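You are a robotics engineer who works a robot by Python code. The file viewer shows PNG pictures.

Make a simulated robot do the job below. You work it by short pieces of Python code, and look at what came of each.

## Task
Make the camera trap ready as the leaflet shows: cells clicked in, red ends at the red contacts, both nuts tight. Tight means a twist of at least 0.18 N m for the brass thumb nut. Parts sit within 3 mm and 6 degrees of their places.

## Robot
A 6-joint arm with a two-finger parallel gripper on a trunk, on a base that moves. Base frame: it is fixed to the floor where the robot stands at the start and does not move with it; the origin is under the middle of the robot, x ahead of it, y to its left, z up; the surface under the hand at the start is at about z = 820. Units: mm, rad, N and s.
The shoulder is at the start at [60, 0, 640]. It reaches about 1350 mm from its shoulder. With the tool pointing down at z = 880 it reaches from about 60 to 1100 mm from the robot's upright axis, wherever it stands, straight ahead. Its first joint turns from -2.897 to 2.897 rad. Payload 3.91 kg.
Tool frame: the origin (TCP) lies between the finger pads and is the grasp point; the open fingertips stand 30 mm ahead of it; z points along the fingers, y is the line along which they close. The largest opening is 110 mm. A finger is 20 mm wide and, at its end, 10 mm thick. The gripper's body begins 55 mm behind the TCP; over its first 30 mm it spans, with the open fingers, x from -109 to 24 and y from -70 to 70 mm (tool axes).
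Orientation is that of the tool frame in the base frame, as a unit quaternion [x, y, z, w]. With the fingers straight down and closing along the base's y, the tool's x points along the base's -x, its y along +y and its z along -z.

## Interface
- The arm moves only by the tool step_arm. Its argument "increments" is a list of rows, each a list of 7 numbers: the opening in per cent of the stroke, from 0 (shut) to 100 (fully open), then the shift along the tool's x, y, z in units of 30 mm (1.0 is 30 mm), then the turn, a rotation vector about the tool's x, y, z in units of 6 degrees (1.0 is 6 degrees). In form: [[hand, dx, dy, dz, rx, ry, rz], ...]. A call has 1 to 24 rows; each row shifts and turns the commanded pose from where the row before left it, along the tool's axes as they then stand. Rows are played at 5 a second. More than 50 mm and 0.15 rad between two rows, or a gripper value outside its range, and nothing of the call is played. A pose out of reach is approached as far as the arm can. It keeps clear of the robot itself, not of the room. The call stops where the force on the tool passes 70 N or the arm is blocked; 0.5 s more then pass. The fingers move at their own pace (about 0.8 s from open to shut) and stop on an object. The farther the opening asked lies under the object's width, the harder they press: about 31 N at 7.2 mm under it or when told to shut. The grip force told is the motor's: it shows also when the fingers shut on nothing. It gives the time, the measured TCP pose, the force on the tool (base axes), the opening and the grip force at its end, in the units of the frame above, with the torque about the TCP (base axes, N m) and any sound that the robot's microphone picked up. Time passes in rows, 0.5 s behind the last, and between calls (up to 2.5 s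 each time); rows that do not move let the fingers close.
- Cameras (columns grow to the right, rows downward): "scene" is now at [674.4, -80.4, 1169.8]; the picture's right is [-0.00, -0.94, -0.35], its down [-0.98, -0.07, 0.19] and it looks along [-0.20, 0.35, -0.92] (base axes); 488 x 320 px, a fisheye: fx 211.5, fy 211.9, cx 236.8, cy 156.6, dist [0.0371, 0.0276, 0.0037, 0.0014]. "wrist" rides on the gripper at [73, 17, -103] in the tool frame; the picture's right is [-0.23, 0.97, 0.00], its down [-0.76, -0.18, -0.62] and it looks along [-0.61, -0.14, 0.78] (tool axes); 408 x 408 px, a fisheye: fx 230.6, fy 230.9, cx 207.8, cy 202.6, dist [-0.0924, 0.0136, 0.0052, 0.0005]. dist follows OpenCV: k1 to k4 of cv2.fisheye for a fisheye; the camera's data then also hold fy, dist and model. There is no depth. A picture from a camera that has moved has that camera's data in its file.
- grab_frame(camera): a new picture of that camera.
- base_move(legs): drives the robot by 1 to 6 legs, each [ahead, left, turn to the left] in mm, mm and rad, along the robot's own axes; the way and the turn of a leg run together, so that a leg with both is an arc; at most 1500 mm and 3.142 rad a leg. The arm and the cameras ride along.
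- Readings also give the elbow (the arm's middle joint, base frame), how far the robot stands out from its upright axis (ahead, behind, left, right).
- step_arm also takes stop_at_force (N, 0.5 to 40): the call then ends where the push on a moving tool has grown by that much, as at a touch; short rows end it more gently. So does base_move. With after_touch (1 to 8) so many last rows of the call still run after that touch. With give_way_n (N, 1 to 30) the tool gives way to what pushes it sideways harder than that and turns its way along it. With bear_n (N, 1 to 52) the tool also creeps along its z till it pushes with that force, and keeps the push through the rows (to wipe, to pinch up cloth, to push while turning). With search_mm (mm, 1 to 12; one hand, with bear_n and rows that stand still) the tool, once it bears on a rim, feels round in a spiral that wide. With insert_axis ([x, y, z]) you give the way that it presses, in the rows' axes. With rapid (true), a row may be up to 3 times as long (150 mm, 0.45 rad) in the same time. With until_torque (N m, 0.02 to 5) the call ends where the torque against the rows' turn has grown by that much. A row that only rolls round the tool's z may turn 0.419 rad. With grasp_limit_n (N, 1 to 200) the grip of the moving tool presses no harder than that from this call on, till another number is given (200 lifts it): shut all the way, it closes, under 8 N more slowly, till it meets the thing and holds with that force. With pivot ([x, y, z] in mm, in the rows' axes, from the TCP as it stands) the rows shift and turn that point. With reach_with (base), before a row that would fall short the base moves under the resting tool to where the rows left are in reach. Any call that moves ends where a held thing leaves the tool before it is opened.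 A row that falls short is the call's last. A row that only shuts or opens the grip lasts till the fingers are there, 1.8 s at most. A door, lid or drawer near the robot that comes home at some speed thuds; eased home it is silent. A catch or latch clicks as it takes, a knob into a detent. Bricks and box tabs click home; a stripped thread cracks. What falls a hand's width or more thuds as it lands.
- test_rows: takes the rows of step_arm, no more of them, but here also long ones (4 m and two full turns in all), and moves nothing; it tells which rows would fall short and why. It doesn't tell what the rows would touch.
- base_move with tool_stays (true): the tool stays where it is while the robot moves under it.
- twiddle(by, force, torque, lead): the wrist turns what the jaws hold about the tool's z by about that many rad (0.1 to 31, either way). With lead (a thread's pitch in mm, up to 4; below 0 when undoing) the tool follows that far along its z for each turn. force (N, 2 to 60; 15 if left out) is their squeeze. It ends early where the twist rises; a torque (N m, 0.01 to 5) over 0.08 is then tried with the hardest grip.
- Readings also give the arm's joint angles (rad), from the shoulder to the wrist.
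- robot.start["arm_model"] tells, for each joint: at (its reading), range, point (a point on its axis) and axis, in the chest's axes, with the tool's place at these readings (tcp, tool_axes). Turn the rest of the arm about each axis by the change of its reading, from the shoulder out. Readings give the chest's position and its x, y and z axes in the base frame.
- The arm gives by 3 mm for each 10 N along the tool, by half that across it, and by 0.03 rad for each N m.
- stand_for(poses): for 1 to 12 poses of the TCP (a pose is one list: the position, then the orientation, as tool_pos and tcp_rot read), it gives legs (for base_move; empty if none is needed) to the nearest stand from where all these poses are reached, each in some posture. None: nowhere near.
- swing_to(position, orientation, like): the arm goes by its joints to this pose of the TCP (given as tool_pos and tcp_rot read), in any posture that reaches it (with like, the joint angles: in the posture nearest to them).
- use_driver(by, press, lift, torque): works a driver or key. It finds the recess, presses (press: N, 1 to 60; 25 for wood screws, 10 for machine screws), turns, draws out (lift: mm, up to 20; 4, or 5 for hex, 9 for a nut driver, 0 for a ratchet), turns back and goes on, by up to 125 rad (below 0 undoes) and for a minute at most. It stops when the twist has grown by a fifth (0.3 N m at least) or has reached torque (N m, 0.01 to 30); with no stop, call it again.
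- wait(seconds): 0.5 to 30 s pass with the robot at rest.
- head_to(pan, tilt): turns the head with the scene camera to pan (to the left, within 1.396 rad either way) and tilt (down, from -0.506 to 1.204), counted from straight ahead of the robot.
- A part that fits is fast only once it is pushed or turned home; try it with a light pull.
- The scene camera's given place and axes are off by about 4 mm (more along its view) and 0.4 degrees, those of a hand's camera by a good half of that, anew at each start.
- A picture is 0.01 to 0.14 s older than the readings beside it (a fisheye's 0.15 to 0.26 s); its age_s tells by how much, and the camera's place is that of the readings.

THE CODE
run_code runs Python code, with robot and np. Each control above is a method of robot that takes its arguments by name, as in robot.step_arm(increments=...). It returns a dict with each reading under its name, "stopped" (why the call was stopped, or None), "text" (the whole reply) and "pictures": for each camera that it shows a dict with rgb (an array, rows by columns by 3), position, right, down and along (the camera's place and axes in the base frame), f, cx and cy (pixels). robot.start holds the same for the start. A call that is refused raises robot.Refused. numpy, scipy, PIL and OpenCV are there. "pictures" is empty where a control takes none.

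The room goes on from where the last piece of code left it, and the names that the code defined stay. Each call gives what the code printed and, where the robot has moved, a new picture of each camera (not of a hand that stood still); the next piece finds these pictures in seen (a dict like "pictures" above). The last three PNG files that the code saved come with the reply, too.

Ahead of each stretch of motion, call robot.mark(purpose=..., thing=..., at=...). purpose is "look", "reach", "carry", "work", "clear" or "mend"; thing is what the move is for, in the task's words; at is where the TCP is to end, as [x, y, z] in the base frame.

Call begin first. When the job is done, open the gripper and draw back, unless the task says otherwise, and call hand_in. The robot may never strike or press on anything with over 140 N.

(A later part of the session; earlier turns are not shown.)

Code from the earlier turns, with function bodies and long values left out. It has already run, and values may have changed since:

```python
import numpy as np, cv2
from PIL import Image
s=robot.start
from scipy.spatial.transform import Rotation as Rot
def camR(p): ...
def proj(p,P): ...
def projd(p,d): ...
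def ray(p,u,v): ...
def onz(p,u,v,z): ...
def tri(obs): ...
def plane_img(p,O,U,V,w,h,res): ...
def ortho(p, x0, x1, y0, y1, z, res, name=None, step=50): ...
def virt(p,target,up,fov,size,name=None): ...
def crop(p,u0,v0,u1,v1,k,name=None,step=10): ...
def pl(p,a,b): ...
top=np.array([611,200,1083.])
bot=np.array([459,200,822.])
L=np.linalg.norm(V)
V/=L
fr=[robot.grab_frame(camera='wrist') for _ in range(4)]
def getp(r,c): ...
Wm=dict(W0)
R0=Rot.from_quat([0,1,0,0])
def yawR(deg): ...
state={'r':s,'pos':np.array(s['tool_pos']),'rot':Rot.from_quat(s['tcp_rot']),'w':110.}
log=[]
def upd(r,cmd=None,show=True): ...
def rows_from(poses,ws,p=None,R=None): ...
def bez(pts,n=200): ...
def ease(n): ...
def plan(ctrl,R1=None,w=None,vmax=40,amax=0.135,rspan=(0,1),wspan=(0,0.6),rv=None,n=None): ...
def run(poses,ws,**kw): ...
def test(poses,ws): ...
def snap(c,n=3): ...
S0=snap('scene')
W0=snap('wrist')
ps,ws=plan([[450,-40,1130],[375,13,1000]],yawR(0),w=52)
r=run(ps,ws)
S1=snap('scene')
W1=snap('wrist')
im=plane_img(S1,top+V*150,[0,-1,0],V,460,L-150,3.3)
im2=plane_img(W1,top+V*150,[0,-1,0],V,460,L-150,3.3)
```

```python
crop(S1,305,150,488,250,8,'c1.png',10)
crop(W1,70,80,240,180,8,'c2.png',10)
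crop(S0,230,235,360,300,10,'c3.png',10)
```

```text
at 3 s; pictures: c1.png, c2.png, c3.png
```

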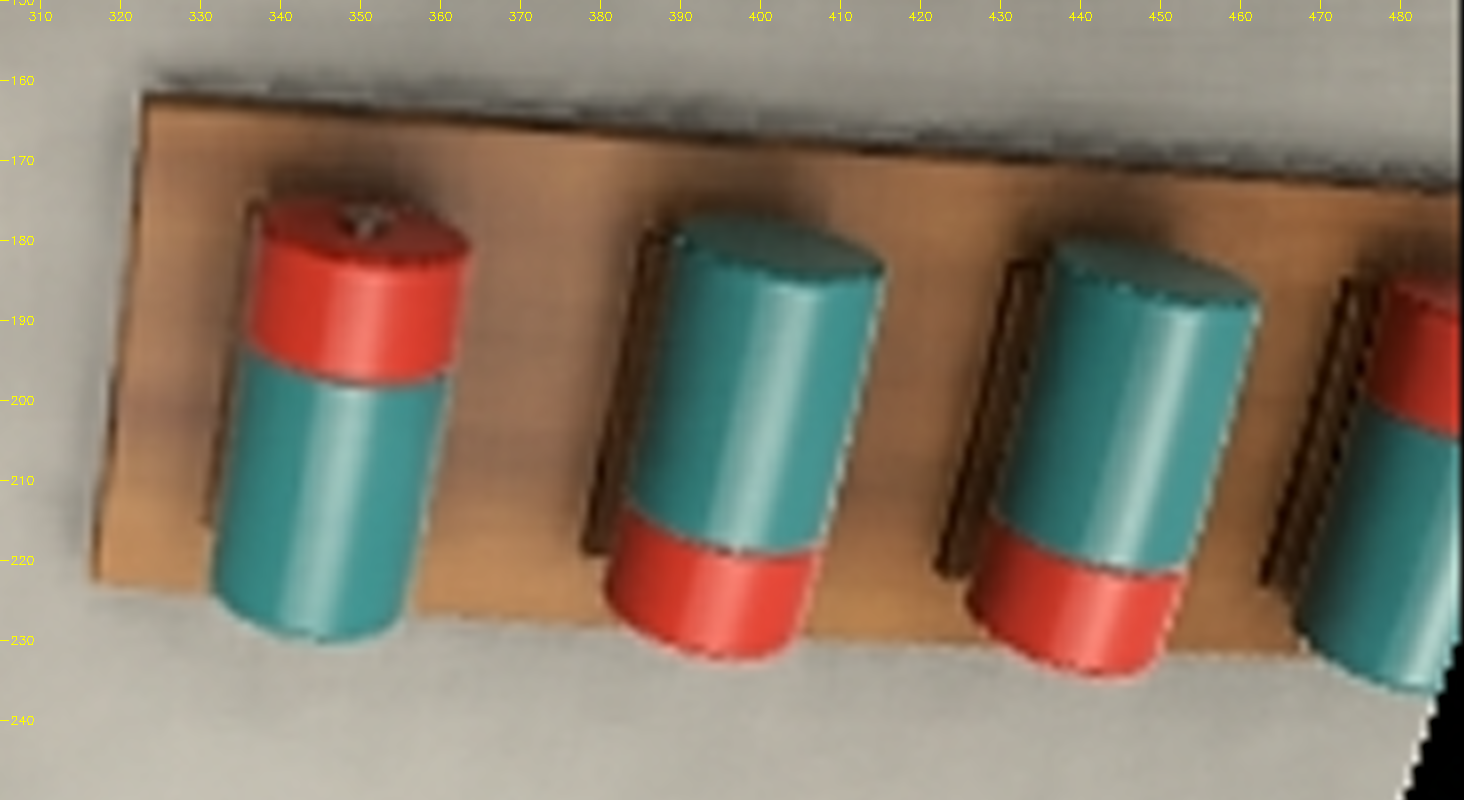

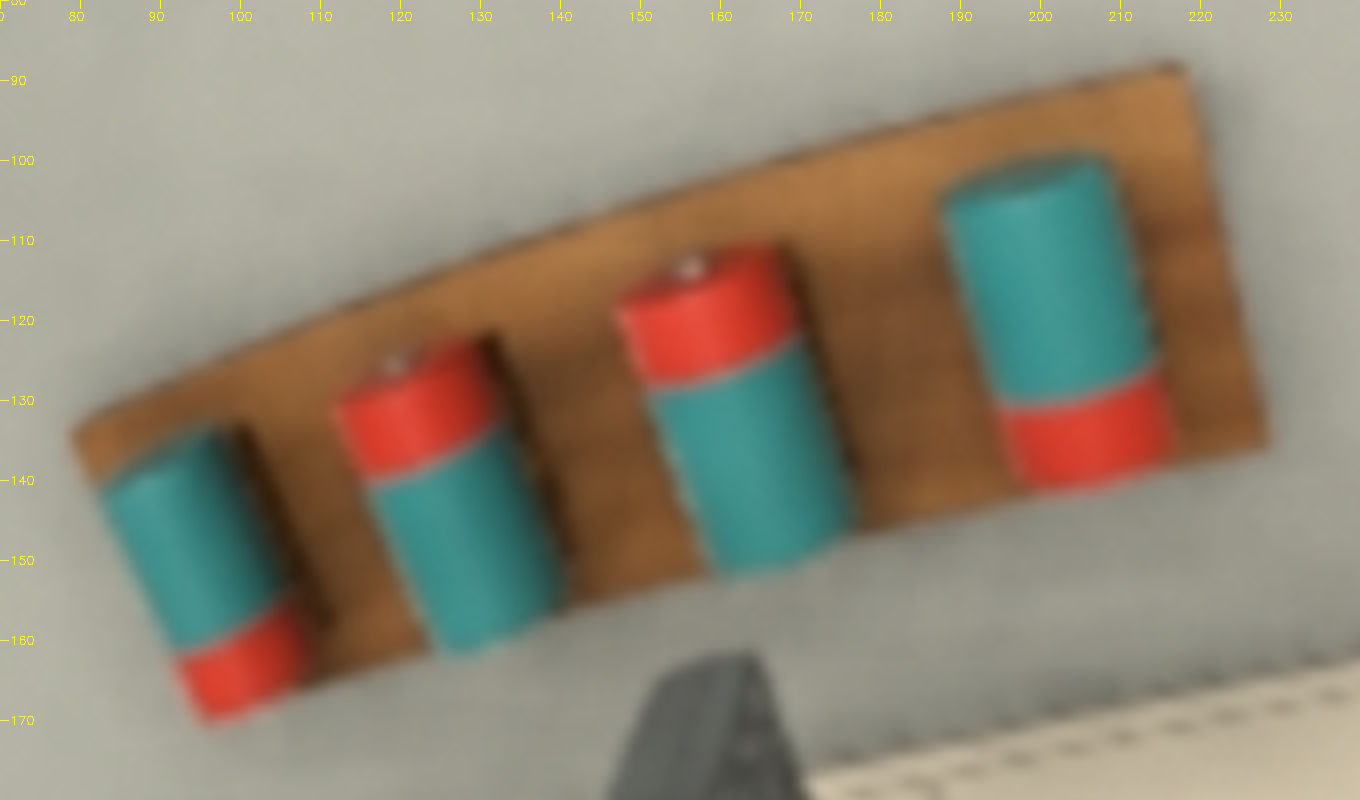

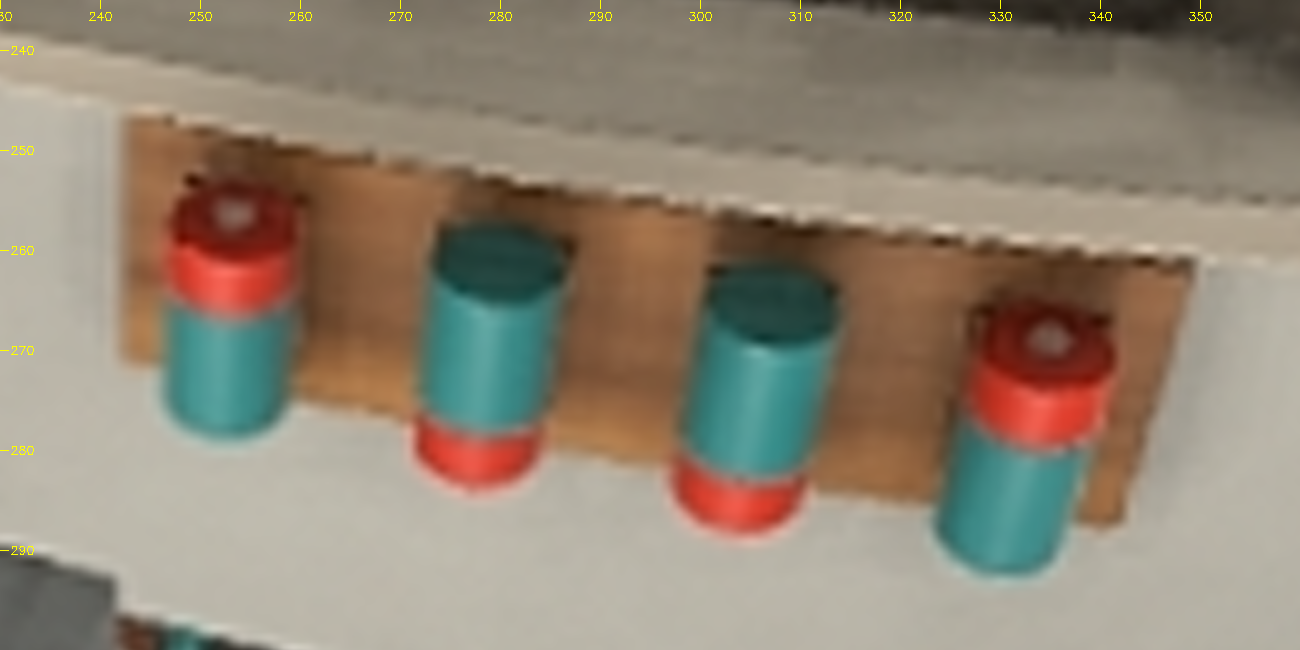

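```python
from scipy.optimize import least_squares
pics={'S0':S0,'S1':S1,'W0':W0,'W1':W1}
OBS={
'rack++':[('S1',323.5,162.9),('W1',228.8,135.9),('S0',242.4,246.6)],
'rack-+':[('S1',317.1,222.6),('W1',218.1,89),('S0',242.1,271.2)],
'rack--':[('W1',78.5,134),('S0',342.2,287.7)],
'rack+-':[('W0',150.8,21.8),('S0',349.4,261.6)],
'c1nub':[('S1',350.9,176.6),('S0',253.3,256.2)],
'c2flat':[('S1',402.2,181.2),('S0',280,261.3)],
'c3flat':[('S1',449.6,184.2),('S0',307.1,265.4)],
'stud1tip':[('S1',108.6,134.4),('W1',378.4,175.6),('S0',139.5,235.8)],
'stud1base':[('S1',122.1,133.3),('W1',372.1,168.6)],
'plate--':[('S1',185,176.1),('W1',336.4,103.1),('S0',177.5,240.2)],
'wall+-':[('S1',132.6,77),('W1',365,186.7)],
'wall--':[('S1',139.3,179.1),('W1',372.6,115.3)],
'nut1':[('S1',132.9,197.7),('W1',384.6,79),('S0',148.5,245.8)],
'hold--':[('S1',205.7,231.9),('W1',316,49.7),('S0',189.2,268)],
'hold+-':[('S1',204.7,199.6),('W1',319.6,82.6)],
'hold++':[('S1',162.3,191.1),('W1',357.4,84.4),('S0',165.2,245)],
'redA':[('S1',110.3,110),('W1',389.7,158.6)],
'redB':[('S1',113.4,147.1),('W1',393.7,130.4)],
'card+':[('S1',153.9,219),('W1',365.1,72.7)],
'card-':[('S1',180.7,227.1),('W1',340,70.4)],
'stud2tip':[('S1',48.5,133.9),('S0',90.5,215.8)],
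}
cal={'scene':np.zeros(6),'wrist':np.zeros(6)}
def fix(p,c=None,dp=None):
    c=cal[p['cam']] if c is None else c
    q=dict(p); M=camR(p); q['position']=p['position']+M@c[:3]+(0 if dp is None else dp); M2=M@Rot.from_rotvec(c[3:]).as_matrix()
    q['right'],q['down'],q['along']=M2.T; return q
PT={}
def BA(show=True,sig=0.5):
    names=list(OBS); pn=list(pics)
    X0=np.array([tri([(fix(pics[a]),u,v) for a,u,v in OBS[n]])[0] for n in names])
    def res(x):
        cs={'scene':x[:6],'wrist':x[6:12]}; D=x[12:12+3*len(pn)].reshape(-1,3); X=x[12+3*len(pn):].reshape(-1,3)
        F={a:fix(pics[a],cs[pics[a]['cam']],D[i]) for i,a in enumerate(pn)}
        o=[x[:3]/[2.5,2.5,4],x[3:6]/0.005,x[6:9]/[1.5,1.5,2.5],x[9:12]/0.003,D.ravel()/0.4]
        for i,n in enumerate(names):
            for a,u,v in OBS[n]: o.append((proj(F[a],X[i])-[u,v])/sig)
        return np.concatenate(o)
    x0=np.r_[cal['scene'],cal['wrist'],np.zeros(3*len(pn)),X0.ravel()]
    sol=least_squares(res,x0,loss='soft_l1',f_scale=2,x_scale='jac'); x=sol.x
    cal['scene'],cal['wrist']=x[:6],x[6:12]; X=x[12+3*len(pn):].reshape(-1,3)
    sd=np.sqrt(np.diag(np.linalg.inv(sol.jac.T@sol.jac)))
    print('scene',x[:3].round(1),np.degrees(x[3:6]).round(2),'sd',sd[:3].round(1),'wrist',x[6:9].round(1),np.degrees(x[9:12]).round(2),'sd',sd[6:9].round(1))
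    for i,n in enumerate(names):
        PT[n]=X[i]
        if show is True or (show and n in show): print(n,X[i].round(1),sd[12+3*len(pn)+3*i:][:3].round(1),[(a,tuple((proj(fix(pics[a]),X[i])-[u,v]).round(1).tolist())) for a,u,v in OBS[n]])
BA()
```

```text
scene [3.6 0.5 4.1] [-0.08  0.14  0.09] sd [1.9 1.9 1.9] wrist [ 0.9  0.6 -1.7] [-0.05  0.12 -0.09] sd [1.5 1.4 2.1]
rack++ [415.6  33.2 825.1] [1.8 1.8 2.6] [('S1', (0.1, 0.1)), ('W1', (0.3, 0.1)), ('S0', (0.3, -0.1))]
rack-+ [349.   32.7 825.9] [1.8 1.7 2.7] [('S1', (-0.2, -0.0)), ('W1', (0.1, 0.1)), ('S0', (0.3, 0.1))]
rack-- [ 348.9 -177.4  823.7] [2.  2.1 2.7] [('W1', (-0.0, 0.0)), ('S0', (-0.0, -0.0))]
rack+- [ 415.5 -176.3  822.5] [3.  2.2 5.2] [('W0', (-0.1, 0.1)), ('S0', (-0.1, 0.0))]
c1nub [407.6   6.4 838.9] [1.9 1.8 2.9] [('S1', (-0.0, -0.1)), ('S0', (0.0, 0.0))]
c2flat [406.4 -46.  837.6] [1.9 1.9 2.7] [('S1', (-0.0, -0.0)), ('S0', (0.0, -0.0))]
c3flat [407.1 -97.8 838.7] [2.  2.  2.6] [('S1', (-0.1, -0.2)), ('S0', (0.1, 0.3))]
stud1tip [448.8 211.3 922.3] [1.8 2.2 2.4] [('S1', (0.2, -0.1)), ('W1', (0.2, 0.0)), ('S0', (-0.1, 0.2))]
stud1base [448.  210.5 907.2] [1.8 2.4 2.6] [('S1', (0.1, -0.0)), ('W1', (0.2, 0.1))]
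plate-- [385.6 196.7 824.6] [1.8 2.3 3. ] [('S1', (0.3, -0.3)), ('W1', (0.3, -0.1)), ('S0', (-0.3, 0.4))]
wall+- [508.3 235.2 869.3] [2.2 3.  3.2] [('S1', (-0.0, -0.0)), ('W1', (-0.0, -0.0))]
wall-- [389.5 233.4 869.8] [1.8 2.6 2.8] [('S1', (0.1, -0.0)), ('W1', (0.1, 0.0))]
nut1 [341.3 294.1 832.7] [1.9 3.1 3.2] [('S1', (0.4, -0.4)), ('W1', (0.1, -0.1)), ('S0', (-0.7, 0.6))]
hold-- [306.4 173.9 820.7] [1.9 2.2 3.1] [('S1', (-0.2, 0.1)), ('W1', (-0.0, 0.1)), ('S0', (0.2, -0.2))]
hold+- [355.4 172.3 820.5] [1.8 2.2 3.1] [('S1', (-0.1, -0.0)), ('W1', (-0.0, 0.0))]
hold++ [356.6 241.2 821.5] [1.8 2.6 3.1] [('S1', (0.2, -0.0)), ('W1', (0.1, 0.0)), ('S0', (-0.2, -0.0))]
redA [474.2 302.3 852.5] [2.1 3.8 3.4] [('S1', (0.1, -0.0)), ('W1', (0.1, 0.1))]
redB [422.2 302.7 851.7] [1.9 3.6 3.3] [('S1', (-0.1, -0.1)), ('W1', (-0.1, -0.0))]
card+ [331.8 229.9 857.9] [1.8 2.6 2.9] [('S1', (-0.1, -0.0)), ('W1', (-0.0, 0.0))]
card- [331.4 186.3 858.3] [1.8 2.2 2.8] [('S1', (-0.1, -0.0)), ('W1', (0.0, 0.0))]
stud2tip [447.7 382.9 914. ] [2.2 6.3 3.3] [('S1', (-0.8, 0.3)), ('S0', (3.6, -0.8))]
at 3 s; pictures: none, as the robot has not moved
```

```python
def over(p,lines,box,k,name=None,step=10,col=(255,0,255)):
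    im=crop(p,*box,k,None,step); q=fix(p)
    for L_ in lines:
        L_=np.asarray(L_,float)
        P=np.concatenate([np.linspace(L_[i],L_[i+1],8) for i in range(len(L_)-1)]) if len(L_)>1 else L_
        uv=(proj(q,P)-box[:2])*k
        if len(L_)>1: cv2.polylines(im,[(uv*16).round().astype(np.int32)],False,col,1,cv2.LINE_AA,4)
        else: cv2.drawMarker(im,tuple(int(round(x)) for x in uv[0]),col,cv2.MARKER_CROSS,9,1)
    if name: Image.fromarray(im).save(name)
    return im
def circ(c,ax,r,n=32):
    ax=np.array(ax,float); ax/=np.linalg.norm(ax); a=np.cross(ax,[0.3,0.5,0.8]); a/=np.linalg.norm(a); b=np.cross(ax,a)
    t=np.linspace(0,2*np.pi,n+1)[:,None]; return np.array(c)+r*(np.cos(t)*a+np.sin(t)*b)
def t2b(p,P): return Rot.from_quat(p['tq']).apply(P)+p['tp']
def fingers(p,w):
    o=[]
    for sg in (1,-1):
        y0,y1=sg*w/2,sg*(w/2+10)
        o+=[t2b(p,[[10,y0,-30],[10,y0,30],[-10,y0,30],[-10,y0,-30]]),t2b(p,[[10,y0,30],[10,y1,30],[10,y1,-30]]),t2b(p,[[10,y0,0],[-10,y0,0]])]
    return o
over(W1,fingers(W1,52.1),(110,130,310,260),7,'c1.png')
L_=[]
for y in (6.4,-45.8,-98,-150):
    L_+=[circ([406.5,y,838.5],[1,0,0],13),circ([357.5,y,838.5],[1,0,0],13)]
over(W1,L_,(70,80,240,180),8,'c2.png'); over(S1,L_+fingers(S1,52.1),(260,150,488,320),6,'c3.png')
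print(onz(fix(S1),198.5,118,821),onz(fix(S1),400,128.5,821),onz(fix(W1),323.5,149,821))
```

```text
[458.10653153 176.29113802 821.        ] [454.89425432 -43.3861681  821.        ] [459.94339442 173.52089146 821.        ]
at 3 s; pictures: c1.png, c2.png, c3.png
```

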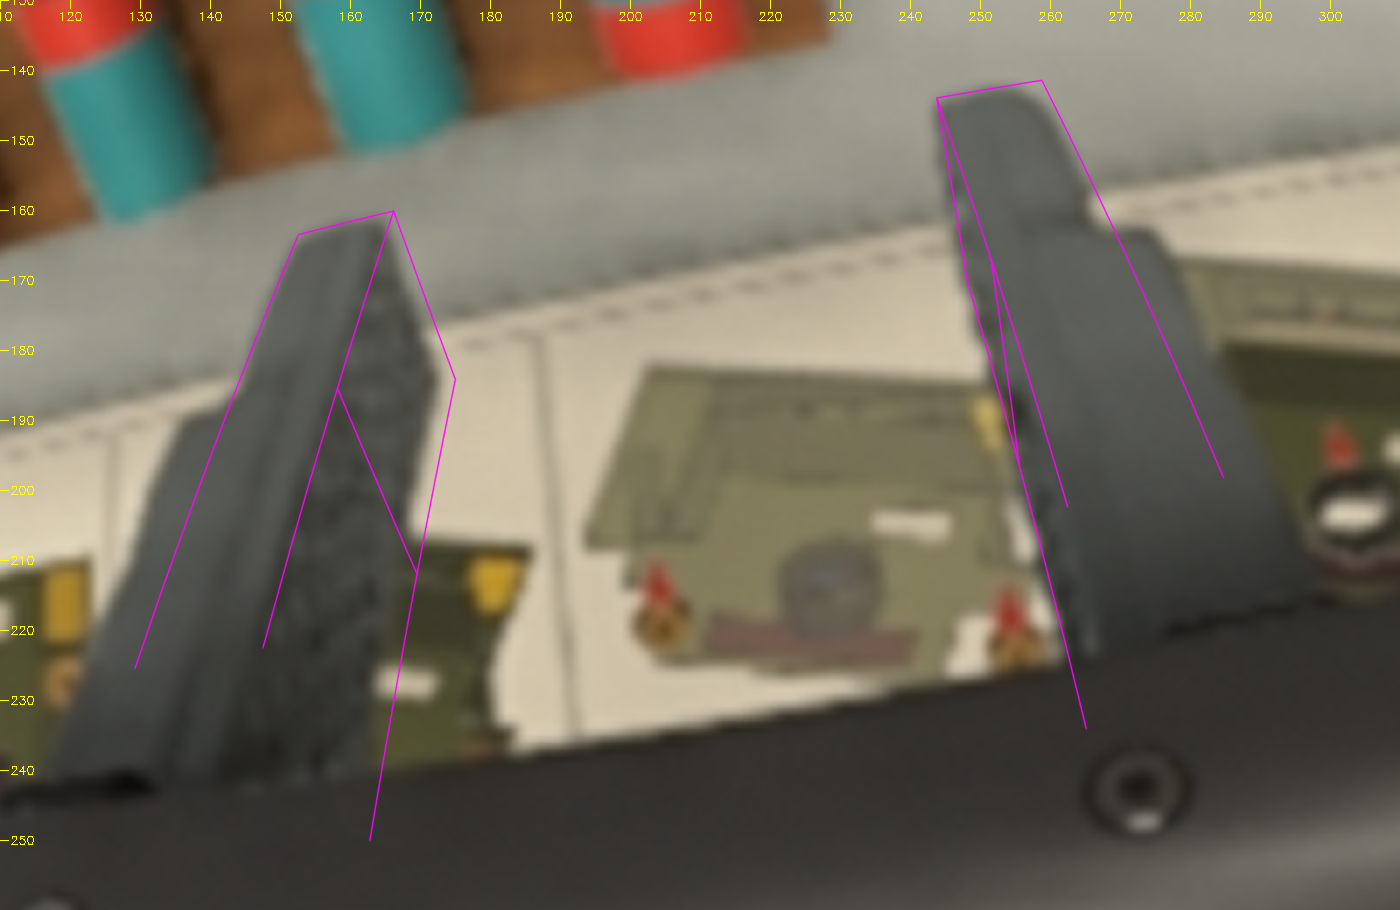

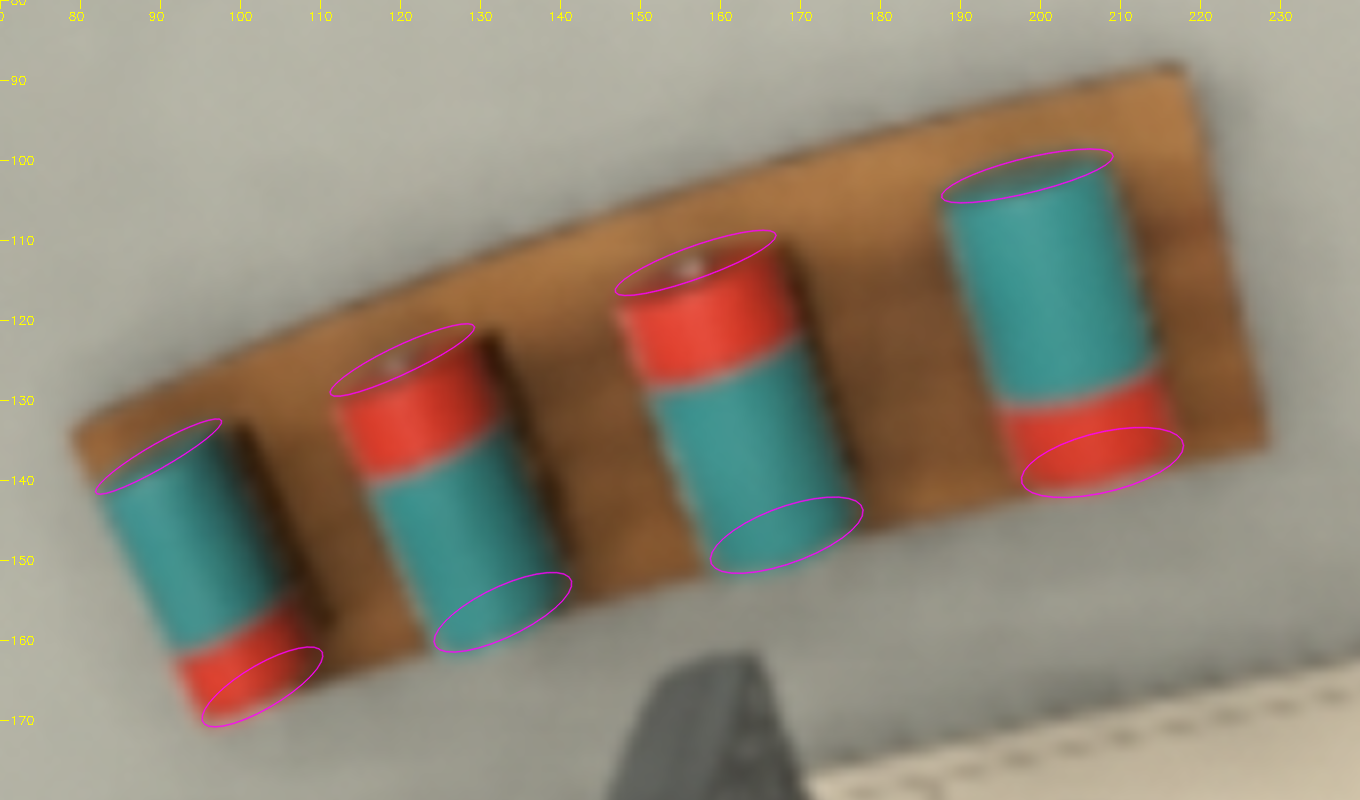

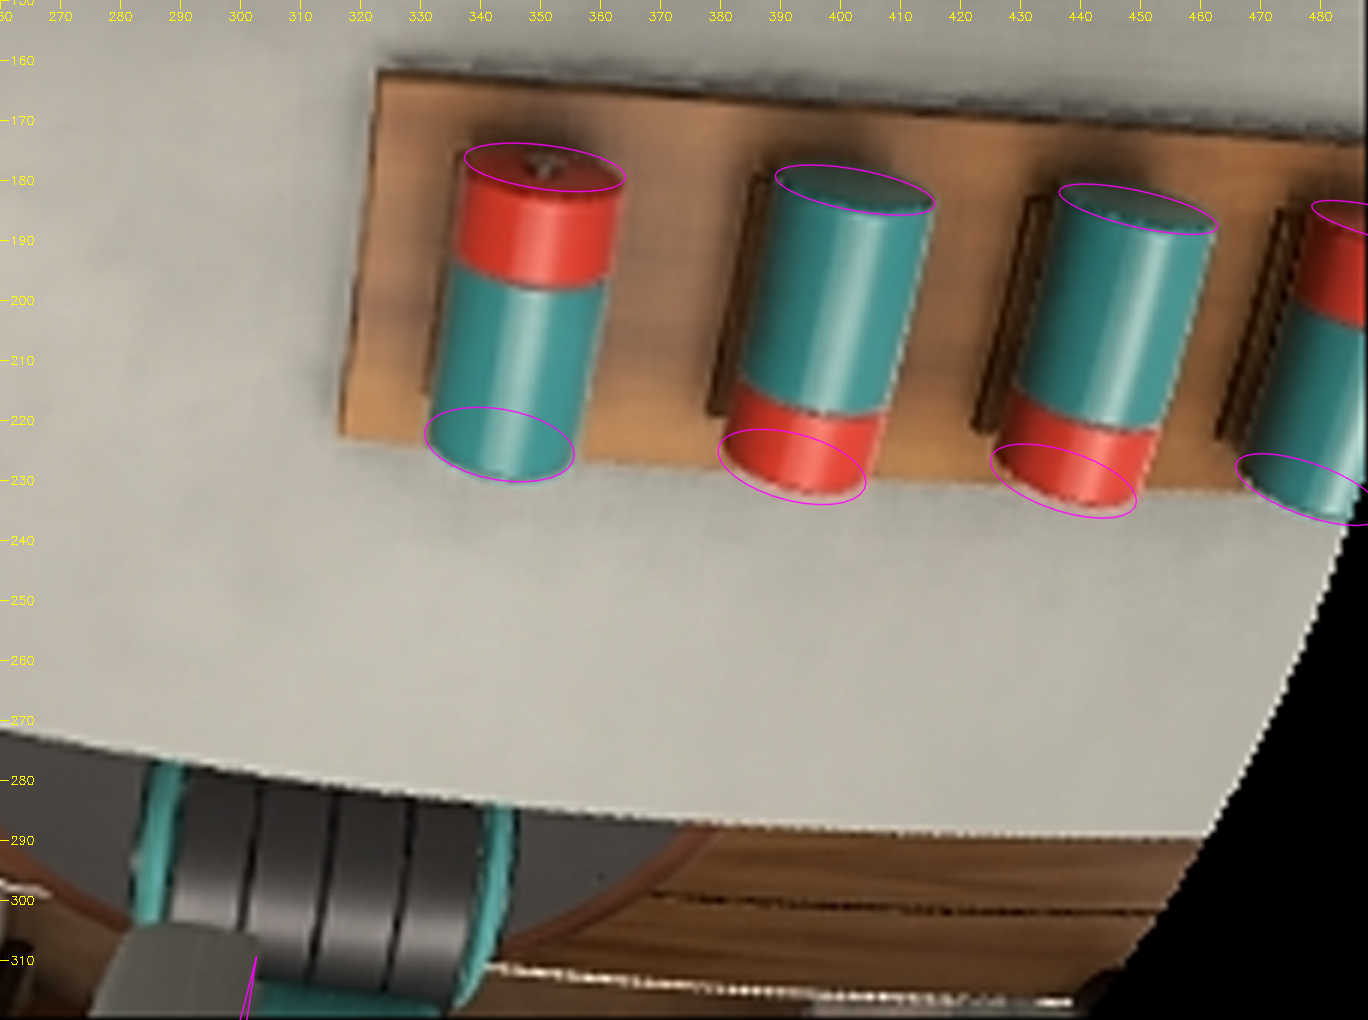

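```python
robot.mark(purpose='look',thing='first cell',at=[372,14,1002])
r=robot.head_to(pan=0.0,tilt=0.6); upd(r,(state['pos'],state['rot']))
S2=snap('scene'); Rt=Rot.from_quat(S2['tq']); print(S2['head'],Rt.inv().apply(S2['position']-S2['tp']).round(1),Rt.inv().apply(S2['along']).round(3))
over(S2,L_+fingers(S2,52.1),(130,20,420,300),4.5,'c3.png')
```

```text
t 4.5 pos [372.4, 14.2, 1002.5] ypr [0.   0.11 0.  ] F [1.1, -0.8, 1.0] T [-0.01, -0.02, -0.02] w 52.1 g 0.1 stop: None
   > cut short: leg 1
[0.051, 0.543] [-59.5   4.4 -39.7] [0.517 0.044 0.855]
at 5 s; pictures: scene, wrist, c3.png
```

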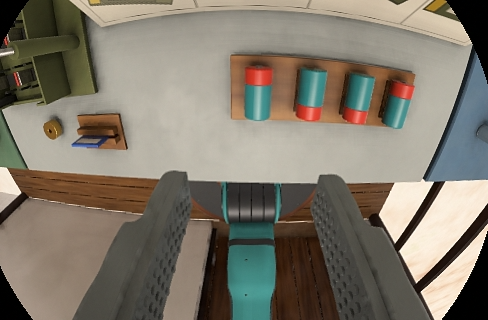

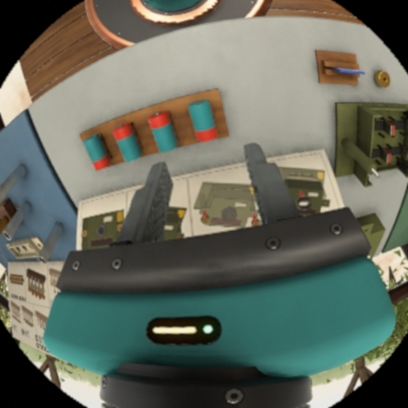

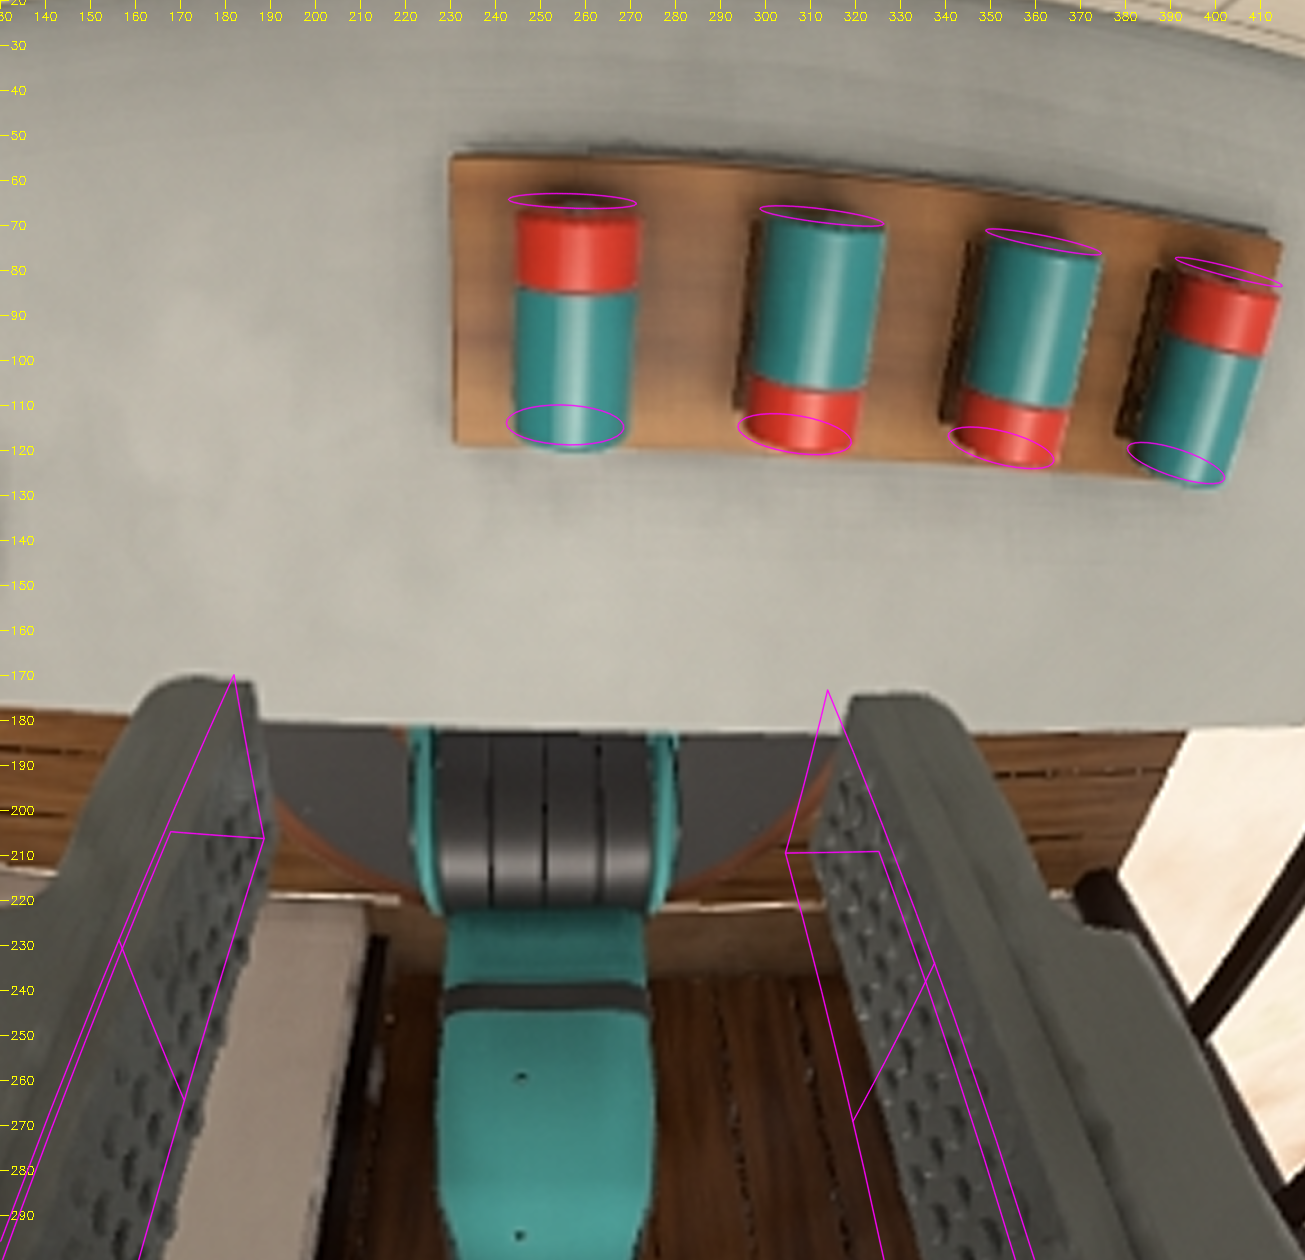

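```python
pics['S2']=S2
OBS['rack++'].append(('S2',230.6,54.8)); OBS['rack-+'].append(('S2',231,118.3)); OBS['rack+-'].append(('S2',414.6,73.8))
del OBS['stud2tip']
FING=[('S2',[-10,26.05,30],186,171.3),('S2',[-10,-26.05,30],318.8,174.3),('S2',[10,26.05,30],191,205),('S2',[10,-26.05,30],310.5,210),
('W1',[10,26.05,30],243.5,144.3),('W1',[10,-26.05,30],164,161.3),('W1',[-10,-26.05,30],172.7,183.5),('W0',[10,-55.05,30],127.5,171.3),('W0',[-10,-55.05,30],137,190.8)]
def BA(show=True,sig=0.5):
    names=list(OBS); pn=list(pics)
    X0=np.array([tri([(fix(pics[a]),u,v) for a,u,v in OBS[n]])[0] for n in names])
    npn=len(pn)
    def fixp(a,cs,D): 
        q=fix(pics[a],cs[pics[a]['cam']],D[:3]); M=Rot.from_rotvec(D[3:]).as_matrix()@camR(q); q['right'],q['down'],q['along']=M.T; return q
    def res(x):
        cs={'scene':x[:6],'wrist':x[6:12]}; D=x[12:12+6*npn].reshape(-1,6); X=x[12+6*npn:].reshape(-1,3)
        F={a:fixp(a,cs,D[i]) for i,a in enumerate(pn)}
        o=[x[:3]/[2.5,2.5,4],x[3:6]/0.005,x[6:9]/[1.5,1.5,2.5],x[9:12]/0.003,(D/([0.4]*3+[0.001]*3)).ravel()]
        for i,n in enumerate(names):
            for a,u,v in OBS[n]: o.append((proj(F[a],X[i])-[u,v])/sig)
        for a,P,u,v in FING: o.append((proj(F[a],t2b(pics[a],P))-[u,v])/1.2)
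        return np.concatenate(o)
    x0=np.r_[cal['scene'],cal['wrist'],np.zeros(6*npn),X0.ravel()]
    sol=least_squares(res,x0,loss='soft_l1',f_scale=2,x_scale='jac'); x=sol.x
    cal['scene'],cal['wrist']=x[:6],x[6:12]; X=x[12+6*npn:].reshape(-1,3)
    sd=np.sqrt(np.diag(np.linalg.inv(sol.jac.T@sol.jac)))
    print('scene',x[:3].round(1),np.degrees(x[3:6]).round(2),'sd',sd[:3].round(1),'wrist',x[6:9].round(1),np.degrees(x[9:12]).round(2),'sd',sd[6:9].round(1))
    print('fing',[tuple((proj(fix(pics[a]),t2b(pics[a],P))-[u,v]).round(1).tolist()) for a,P,u,v in FING])
    for i,n in enumerate(names):
        PT[n]=X[i]
        if show is True or (show and n in show): print(n,X[i].round(1),sd[12+6*npn+3*i:][:3].round(1),' '.join('%s(%.1f,%.1f)'%(a,*(proj(fix(pics[a]),X[i])-[u,v])) for a,u,v in OBS[n]))
BA()
```

```text
scene [2.  0.5 4.1] [-0.13  0.09 -0.01] sd [0.6 0.5 0.7] wrist [ 2.   0.9 -2.3] [ 0.01  0.15 -0.12] sd [0.7 0.6 1. ]
fing [(-0.0, -1.9), (-1.1, -1.3), (1.1, 0.9), (-2.6, -0.9), (-1.7, -0.4), (0.5, -1.3), (0.7, 0.5), (0.5, -0.0), (1.3, 2.5)]
rack++ [414.9  34.3 825.9] [0.6 0.6 1.5] S1(0.5,0.9) W1(0.1,-0.2) S0(0.4,0.0) S2(-0.7,-0.9)
rack-+ [348.5  34.  827. ] [0.7 0.6 1.5] S1(0.1,0.6) W1(-0.0,-0.1) S0(0.3,0.2) S2(-0.3,-0.7)
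rack-- [ 348.7 -176.1  824.2] [1.  1.2 1.7] W1(-0.1,-0.1) S0(-0.0,0.0)
rack+- [ 415.  -175.1  822.8] [0.9 1.  1.7] W0(-0.1,-0.0) S0(-0.0,0.1) S2(-0.3,-0.6)
c1nub [407.3   7.8 839.9] [1.  0.8 2.1] S1(0.3,0.4) S0(0.0,0.1)
c2flat [406.1 -44.6 838.4] [1.  0.9 1.8] S1(0.3,0.4) S0(-0.0,0.1)
c3flat [406.8 -96.4 839.3] [1.  1.1 1.7] S1(0.1,0.3) S0(0.1,0.3)
stud1tip [448.1 212.2 923.3] [0.7 1.3 1.2] S1(0.4,0.2) W1(0.2,-0.1) S0(0.0,0.3)
stud1base [447.3 211.4 908.1] [0.8 1.6 1.5] S1(0.5,0.3) W1(0.2,-0.1)
plate-- [385.  197.7 825.8] [0.8 1.4 2. ] S1(0.6,0.0) W1(0.3,-0.2) S0(-0.2,0.5)
wall+- [507.4 236.2 870.3] [1.4 2.4 2.4] S1(0.3,0.2) W1(0.0,-0.1)
wall-- [388.9 234.3 870.8] [0.8 1.8 1.9] S1(0.4,0.2) W1(0.1,-0.1)
nut1 [340.7 294.7 834.1] [1.1 2.4 2.3] S1(0.6,-0.1) W1(0.1,-0.2) S0(-0.6,0.6)
hold-- [306.  174.7 822. ] [1.  1.3 2.1] S1(0.0,0.4) W1(-0.1,-0.1) S0(0.3,-0.1)
hold+- [354.8 173.3 821.5] [0.9 1.3 2.1] S1(0.2,0.2) W1(-0.1,-0.1)
hold++ [356.  242.  822.8] [1.  1.8 2.2] S1(0.4,0.3) W1(0.1,-0.1) S0(-0.1,0.1)
redA [473.3 303.  853.7] [1.2 3.2 2.6] S1(0.4,0.2) W1(0.2,-0.1)
redB [421.4 303.4 852.9] [1.  2.9 2.5] S1(0.2,0.2) W1(-0.1,-0.2)
card+ [331.3 230.7 859. ] [1.  1.8 2. ] S1(0.2,0.2) W1(-0.1,-0.2)
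card- [330.9 187.2 859.3] [0.9 1.3 1.8] S1(0.2,0.2) W1(-0.1,-0.1)
at 5 s; pictures: none, as the robot has not moved
```

```python
def sync():
    r=state['r']; state['pos']=np.array(r['tool_pos']); state['rot']=Rot.from_quat(r['tcp_rot'])
sync()
robot.mark(purpose='reach',thing='first cell',at=[381.5,7.6,863.5])
ps,ws=plan([[381.5,7.6,950],[381.5,7.6,863.5]],yawR(0),w=42,vmax=28)
r=run(ps,ws)
S3=snap('scene'); W3=snap('wrist'); print(S3['head'])
L_=[]
for y in (7.6,-44.4,-96.4,-148.4):
    L_+=[circ([406.5,y,838.5],[1,0,0],13),circ([356.5,y,838.5],[1,0,0],13)]
over(S3,L_+fingers(S3,r['gripper_width']),(130,60,420,280),4.5,'c1.png')
over(W3,L_+fingers(W3,r['gripper_width']),(90,90,310,250),6,'c2.png')
```

```text
t 6.4 pos [383.9, 6.2, 862.0] ypr [ 0.   -0.11  0.  ] F [0.7, 0.8, -0.1] T [-0.01, -0.01, 0.01] w 42.8 g 0.0 stop: None
   > joints allow a turn about the tool's z of: [2.967, -2.967]
[0.051, 0.543]
at 6 s; pictures: scene, wrist, c1.png, c2.png
```

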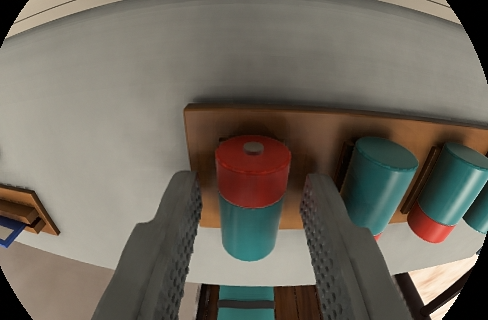

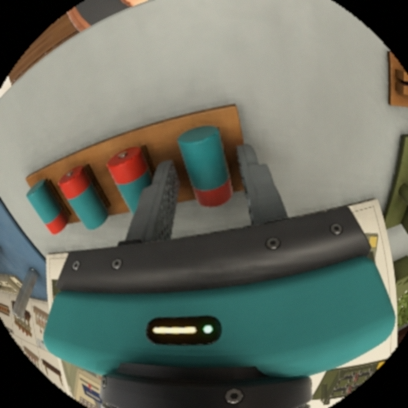

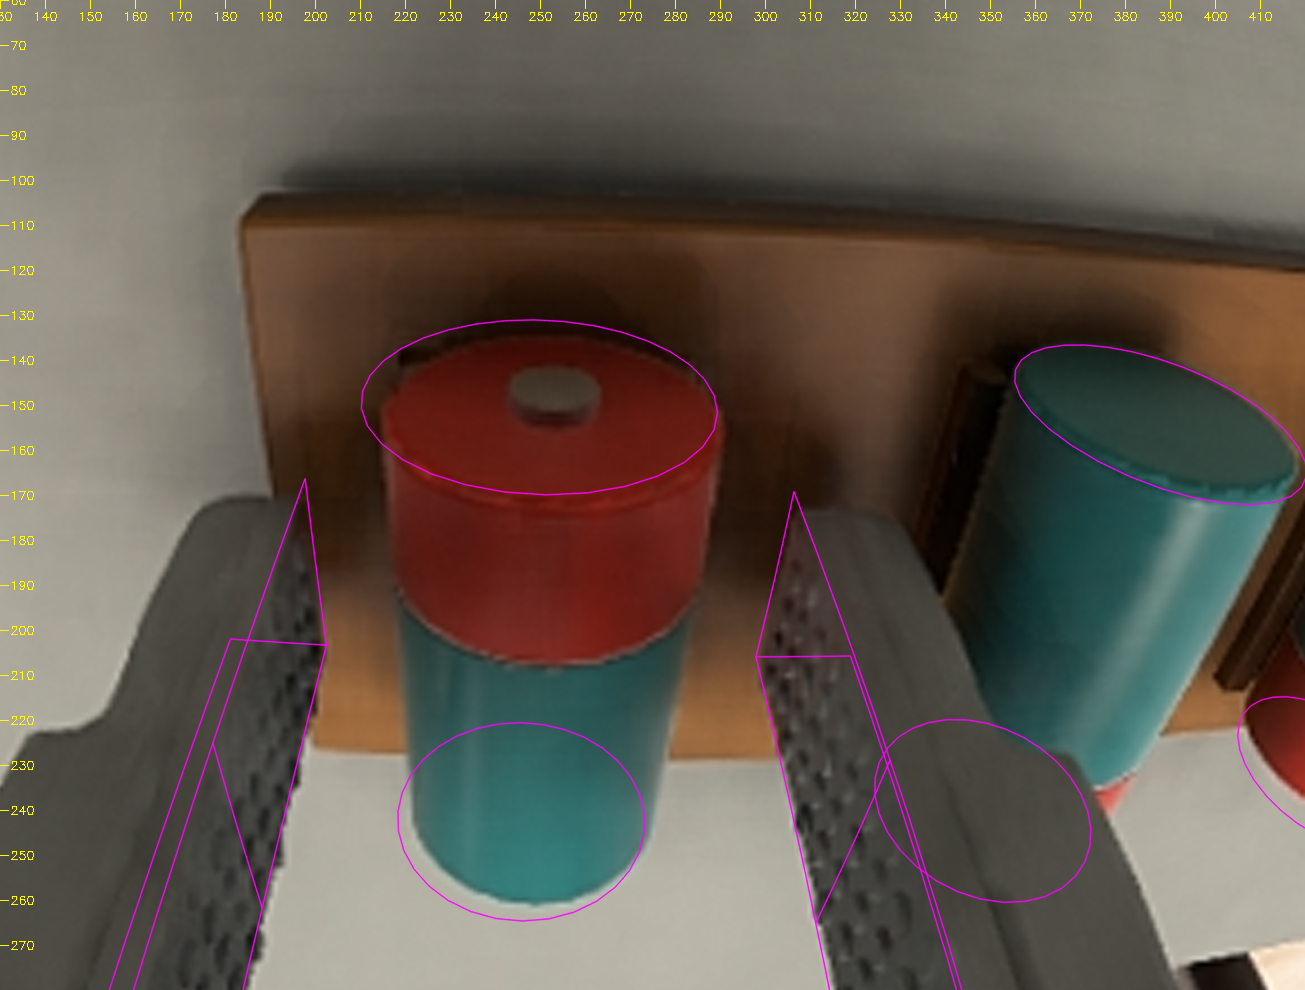

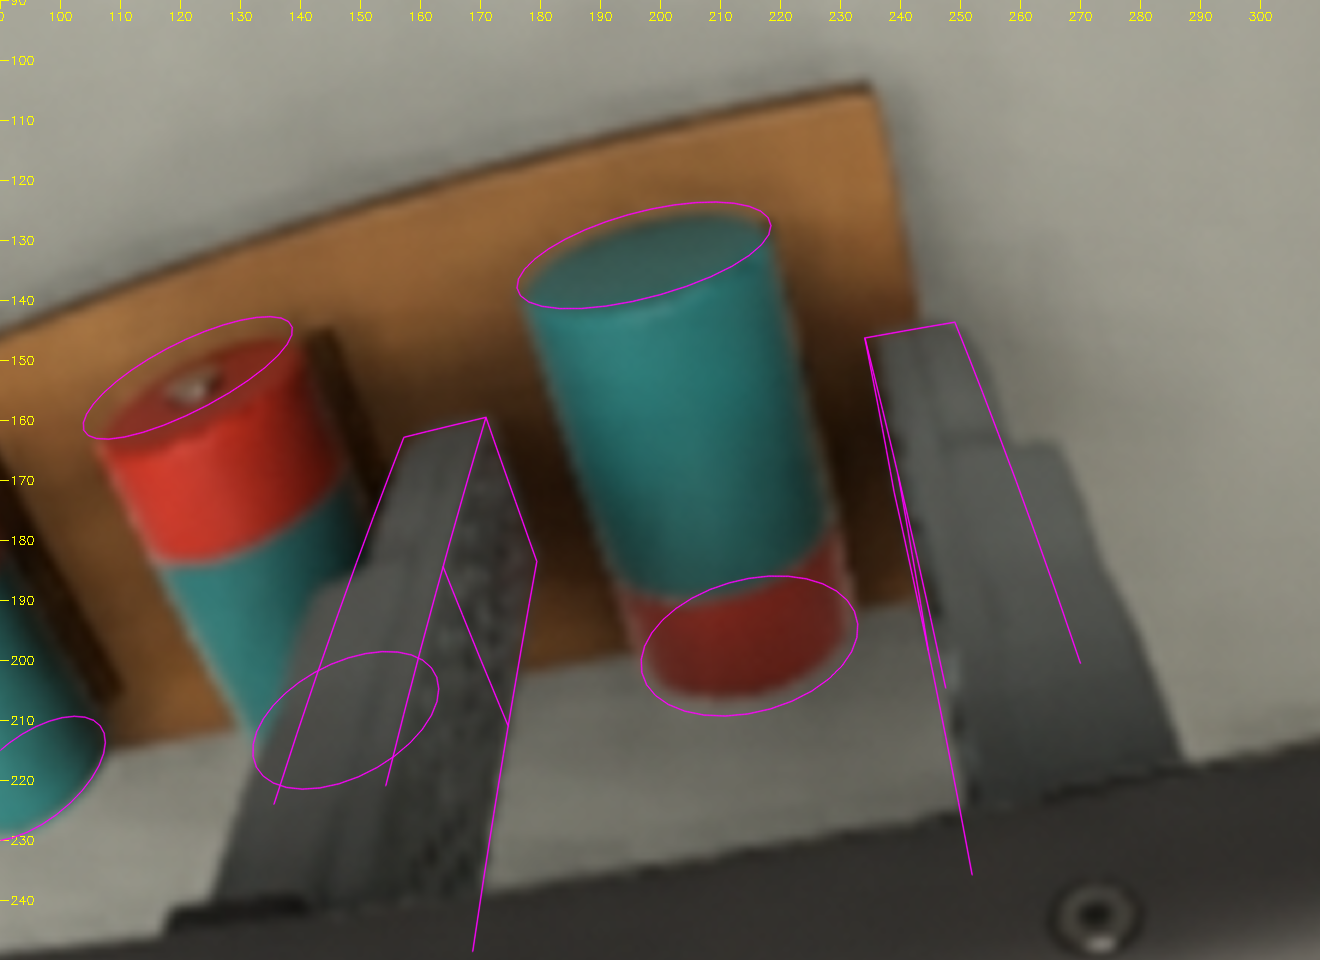

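```python
for p in (W0,W1,W3,S0,S1,S2,S3):
    Rt=Rot.from_quat(p['tq']); print(p['cam'],p['tp'],p['position'],Rt.inv().apply(p['position']-p['tp']).round(1),Rt.inv().apply(p['along']).round(4))
for a,b in ((S0,W0),(S1,W1),(S2,W1),(S3,W3)):
    print(((a['position']-b['position'])@camR(b)).round(2), Rot.from_matrix(camR(b).T@camR(a)).as_rotvec().round(4))
print(state['r']['text'])
```

```text
wrist [ 583.1 -113.2 1128.1] [ 509.9  -97.8 1229.9] [  73.4   15.4 -101.7] [-0.6068 -0.1419  0.7821]
wrist [ 372.4   14.2 1002.4] [ 300.1   30.  1105.2] [  72.5   15.8 -102.7] [-0.6066 -0.1414  0.7824]
wrist [383.9   6.2 862. ] [310.4  22.6 965.4] [  73.3   16.4 -103.5] [-0.6048 -0.1418  0.7836]
scene [ 583.1 -113.2 1128.1] [ 674.4  -80.4 1169.8] [-91.2  32.8 -41.9] [0.197  0.3474 0.9168]
scene [ 372.4   14.2 1002.4] [ 464.2   47.4 1044.5] [-91.7  33.2 -42.3] [0.1986 0.3476 0.9164]
scene [ 372.4   14.2 1002.5] [ 432.    18.6 1042.1] [-59.5   4.4 -39.7] [0.5171 0.0445 0.8547]
scene [383.9   6.2 862. ] [442.4  10.6 903. ] [-58.6   4.4 -40.9] [0.5171 0.0444 0.8548]
[ 54.47  85.02 144.16] [ 0.604  -1.2983  2.6429]
[ 54.31  84.39 144.38] [ 0.6029 -1.3006  2.6427]
[ 18.93  63.47 130.86] [ 0.0959 -1.6718  2.3873]
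[ 18.37  63.84 130.57] [ 0.0968 -1.6692  2.3889]
t: 6.4
tool_pos: [383.9, 6.2, 862.0]
tcp_rot: [0.0, 1.0, 0.0, 0.001]
wrist_force: [0.7, 0.8, -0.1]
wrist_torque: [-0.01, -0.01, 0.01]
gripper_width: 42.8
grip_force: 0.0
joint angles: [-0.019, -0.443, 0.0, 2.33, 0.0, 1.253, 0.019]
elbow: [-152.1, -4.6, 1192.9]
joints allow a turn about the tool's z of: [2.967, -2.967]
robot x, y, heading: [2.0, 0.6, -0.001]
stands out: [493.0, 305.0, 305.0, 305.0]
chest position: [60.2, 1.5, 639.5]
chest axes: [[1.0, 0.0, -0.0009], [0.0, 1.0, 0.0], [0.0009, 0.0, 1.0]]
head pan, tilt: [0.051, 0.543]
at 6 s; pictures: none, as the robot has not moved
```

```python
state['pos']=np.array([384.0,6.3,861.5]); state['rot']=yawR(0)
def line(p1,R1=None,w=None,n=1,hold=0):
    p0=state['pos']; Ra=state['rot']; R1=Ra if R1 is None else R1; w=state['w'] if w is None else w
    rv=(R1*Ra.inv()).as_rotvec(); p1=np.array(p1,float)
    ps=[(p0+(p1-p0)*t,Rot.from_rotvec(rv*t)*Ra) for t in np.arange(1,n+1)/n]+[(p1,R1)]*hold
    return ps,[w]*len(ps)
robot.mark(purpose='reach',thing='first cell',at=[381.8,7,862.5])
ps,ws=line([381.8,7,862.5],w=0,n=1,hold=1)
r=run(ps,ws)
assert 20<r['gripper_width']<28
robot.mark(purpose='carry',thing='first cell',at=[473,331,935])
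ps,ws=plan([[382,7,1010],[370,200,1030],[473,331,1020],[473,331,935]],yawR(-90),rspan=(0.12,0.85),vmax=45)
print(len(ps)); print(np.array([p for p,_ in ps]).round(0).tolist()); test(ps,ws)
r=run(ps,ws)
```

```text
t 7.2 pos [381.7, 6.6, 863.8] ypr [ 0.   -0.11  0.  ] F [0.0, 0.1, -0.1] T [-0.03, 0.0, 0.01] w 24.8 g 30.6 stop: None
   > joints allow a turn about the tool's z of: [2.967, -2.967]
21
[[382.0, 7.0, 869.0], [382.0, 8.0, 880.0], [382.0, 11.0, 894.0], [382.0, 17.0, 913.0], [382.0, 29.0, 934.0], [383.0, 47.0, 954.0], [384.0, 68.0, 970.0], [387.0, 92.0, 983.0], [391.0, 117.0, 993.0], [397.0, 143.0, 1000.0], [403.0, 169.0, 1005.0], [410.0, 195.0, 1007.0], [419.0, 221.0, 1007.0], [428.0, 246.0, 1005.0], [439.0, 271.0, 1000.0], [450.0, 294.0, 991.0], [460.0, 312.0, 979.0], [468.0, 323.0, 965.0], [471.0, 329.0, 952.0], [473.0, 331.0, 941.0], [473.0, 331.0, 935.0]]
every row is in reach
t 12.5 pos [471.8, 330.4, 934.2] ypr [-8.992e+01 -2.400e-01  8.000e-02] F [-0.3, 0.3, -0.7] T [0.0, 0.03, -0.01] w 24.8 g 30.8 stop: None
   > joints allow a turn about the tool's z of: [0.698, -5.236]
at 13 s; pictures: scene, wrist
```

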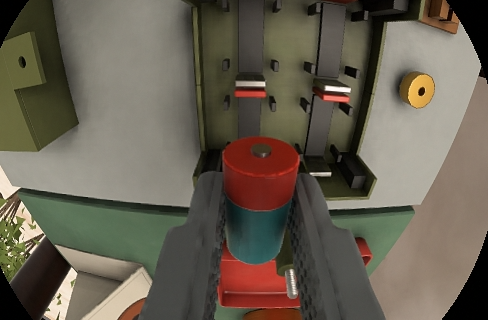

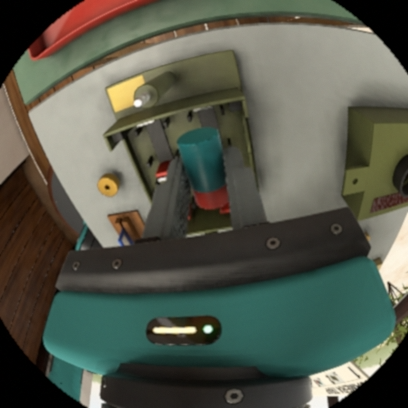

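```python
NOM={'wrist':np.array([73.1,16.2,-102.8]),'scene':np.array([-59.0,4.4,-40.3])}
def snap2(n=3):
    a,b=snap('scene',n),snap('wrist',n); Rt=Rot.from_quat(a['tq'])
    est=[a['tp'],a['position']-Rt.apply(NOM['scene']),b['position']-Rt.apply(NOM['wrist'])]
    tp=np.mean(est,0); print('tool est',tp.round(1),'dev',[(Rt.inv().apply(e-tp)).round(1).tolist() for e in est],'cmd',state['pos'].round(1))
    for p in (a,b): p['tp']=tp; p['position']=tp+Rt.apply(NOM[p['cam']])
    return a,b
S4,W4=snap2()
crop(S4,180,0,400,215,6,'c1.png')
crop(W4,90,40,275,240,6.5,'c2.png')
```

```text
tool est [472.2 329.6 934.1] dev [[0.8, -0.4, -0.1], [-0.0, 0.0, 0.2], [-0.8, 0.4, -0.1]] cmd [473. 331. 935.]
at 13 s; pictures: c1.png, c2.png
```

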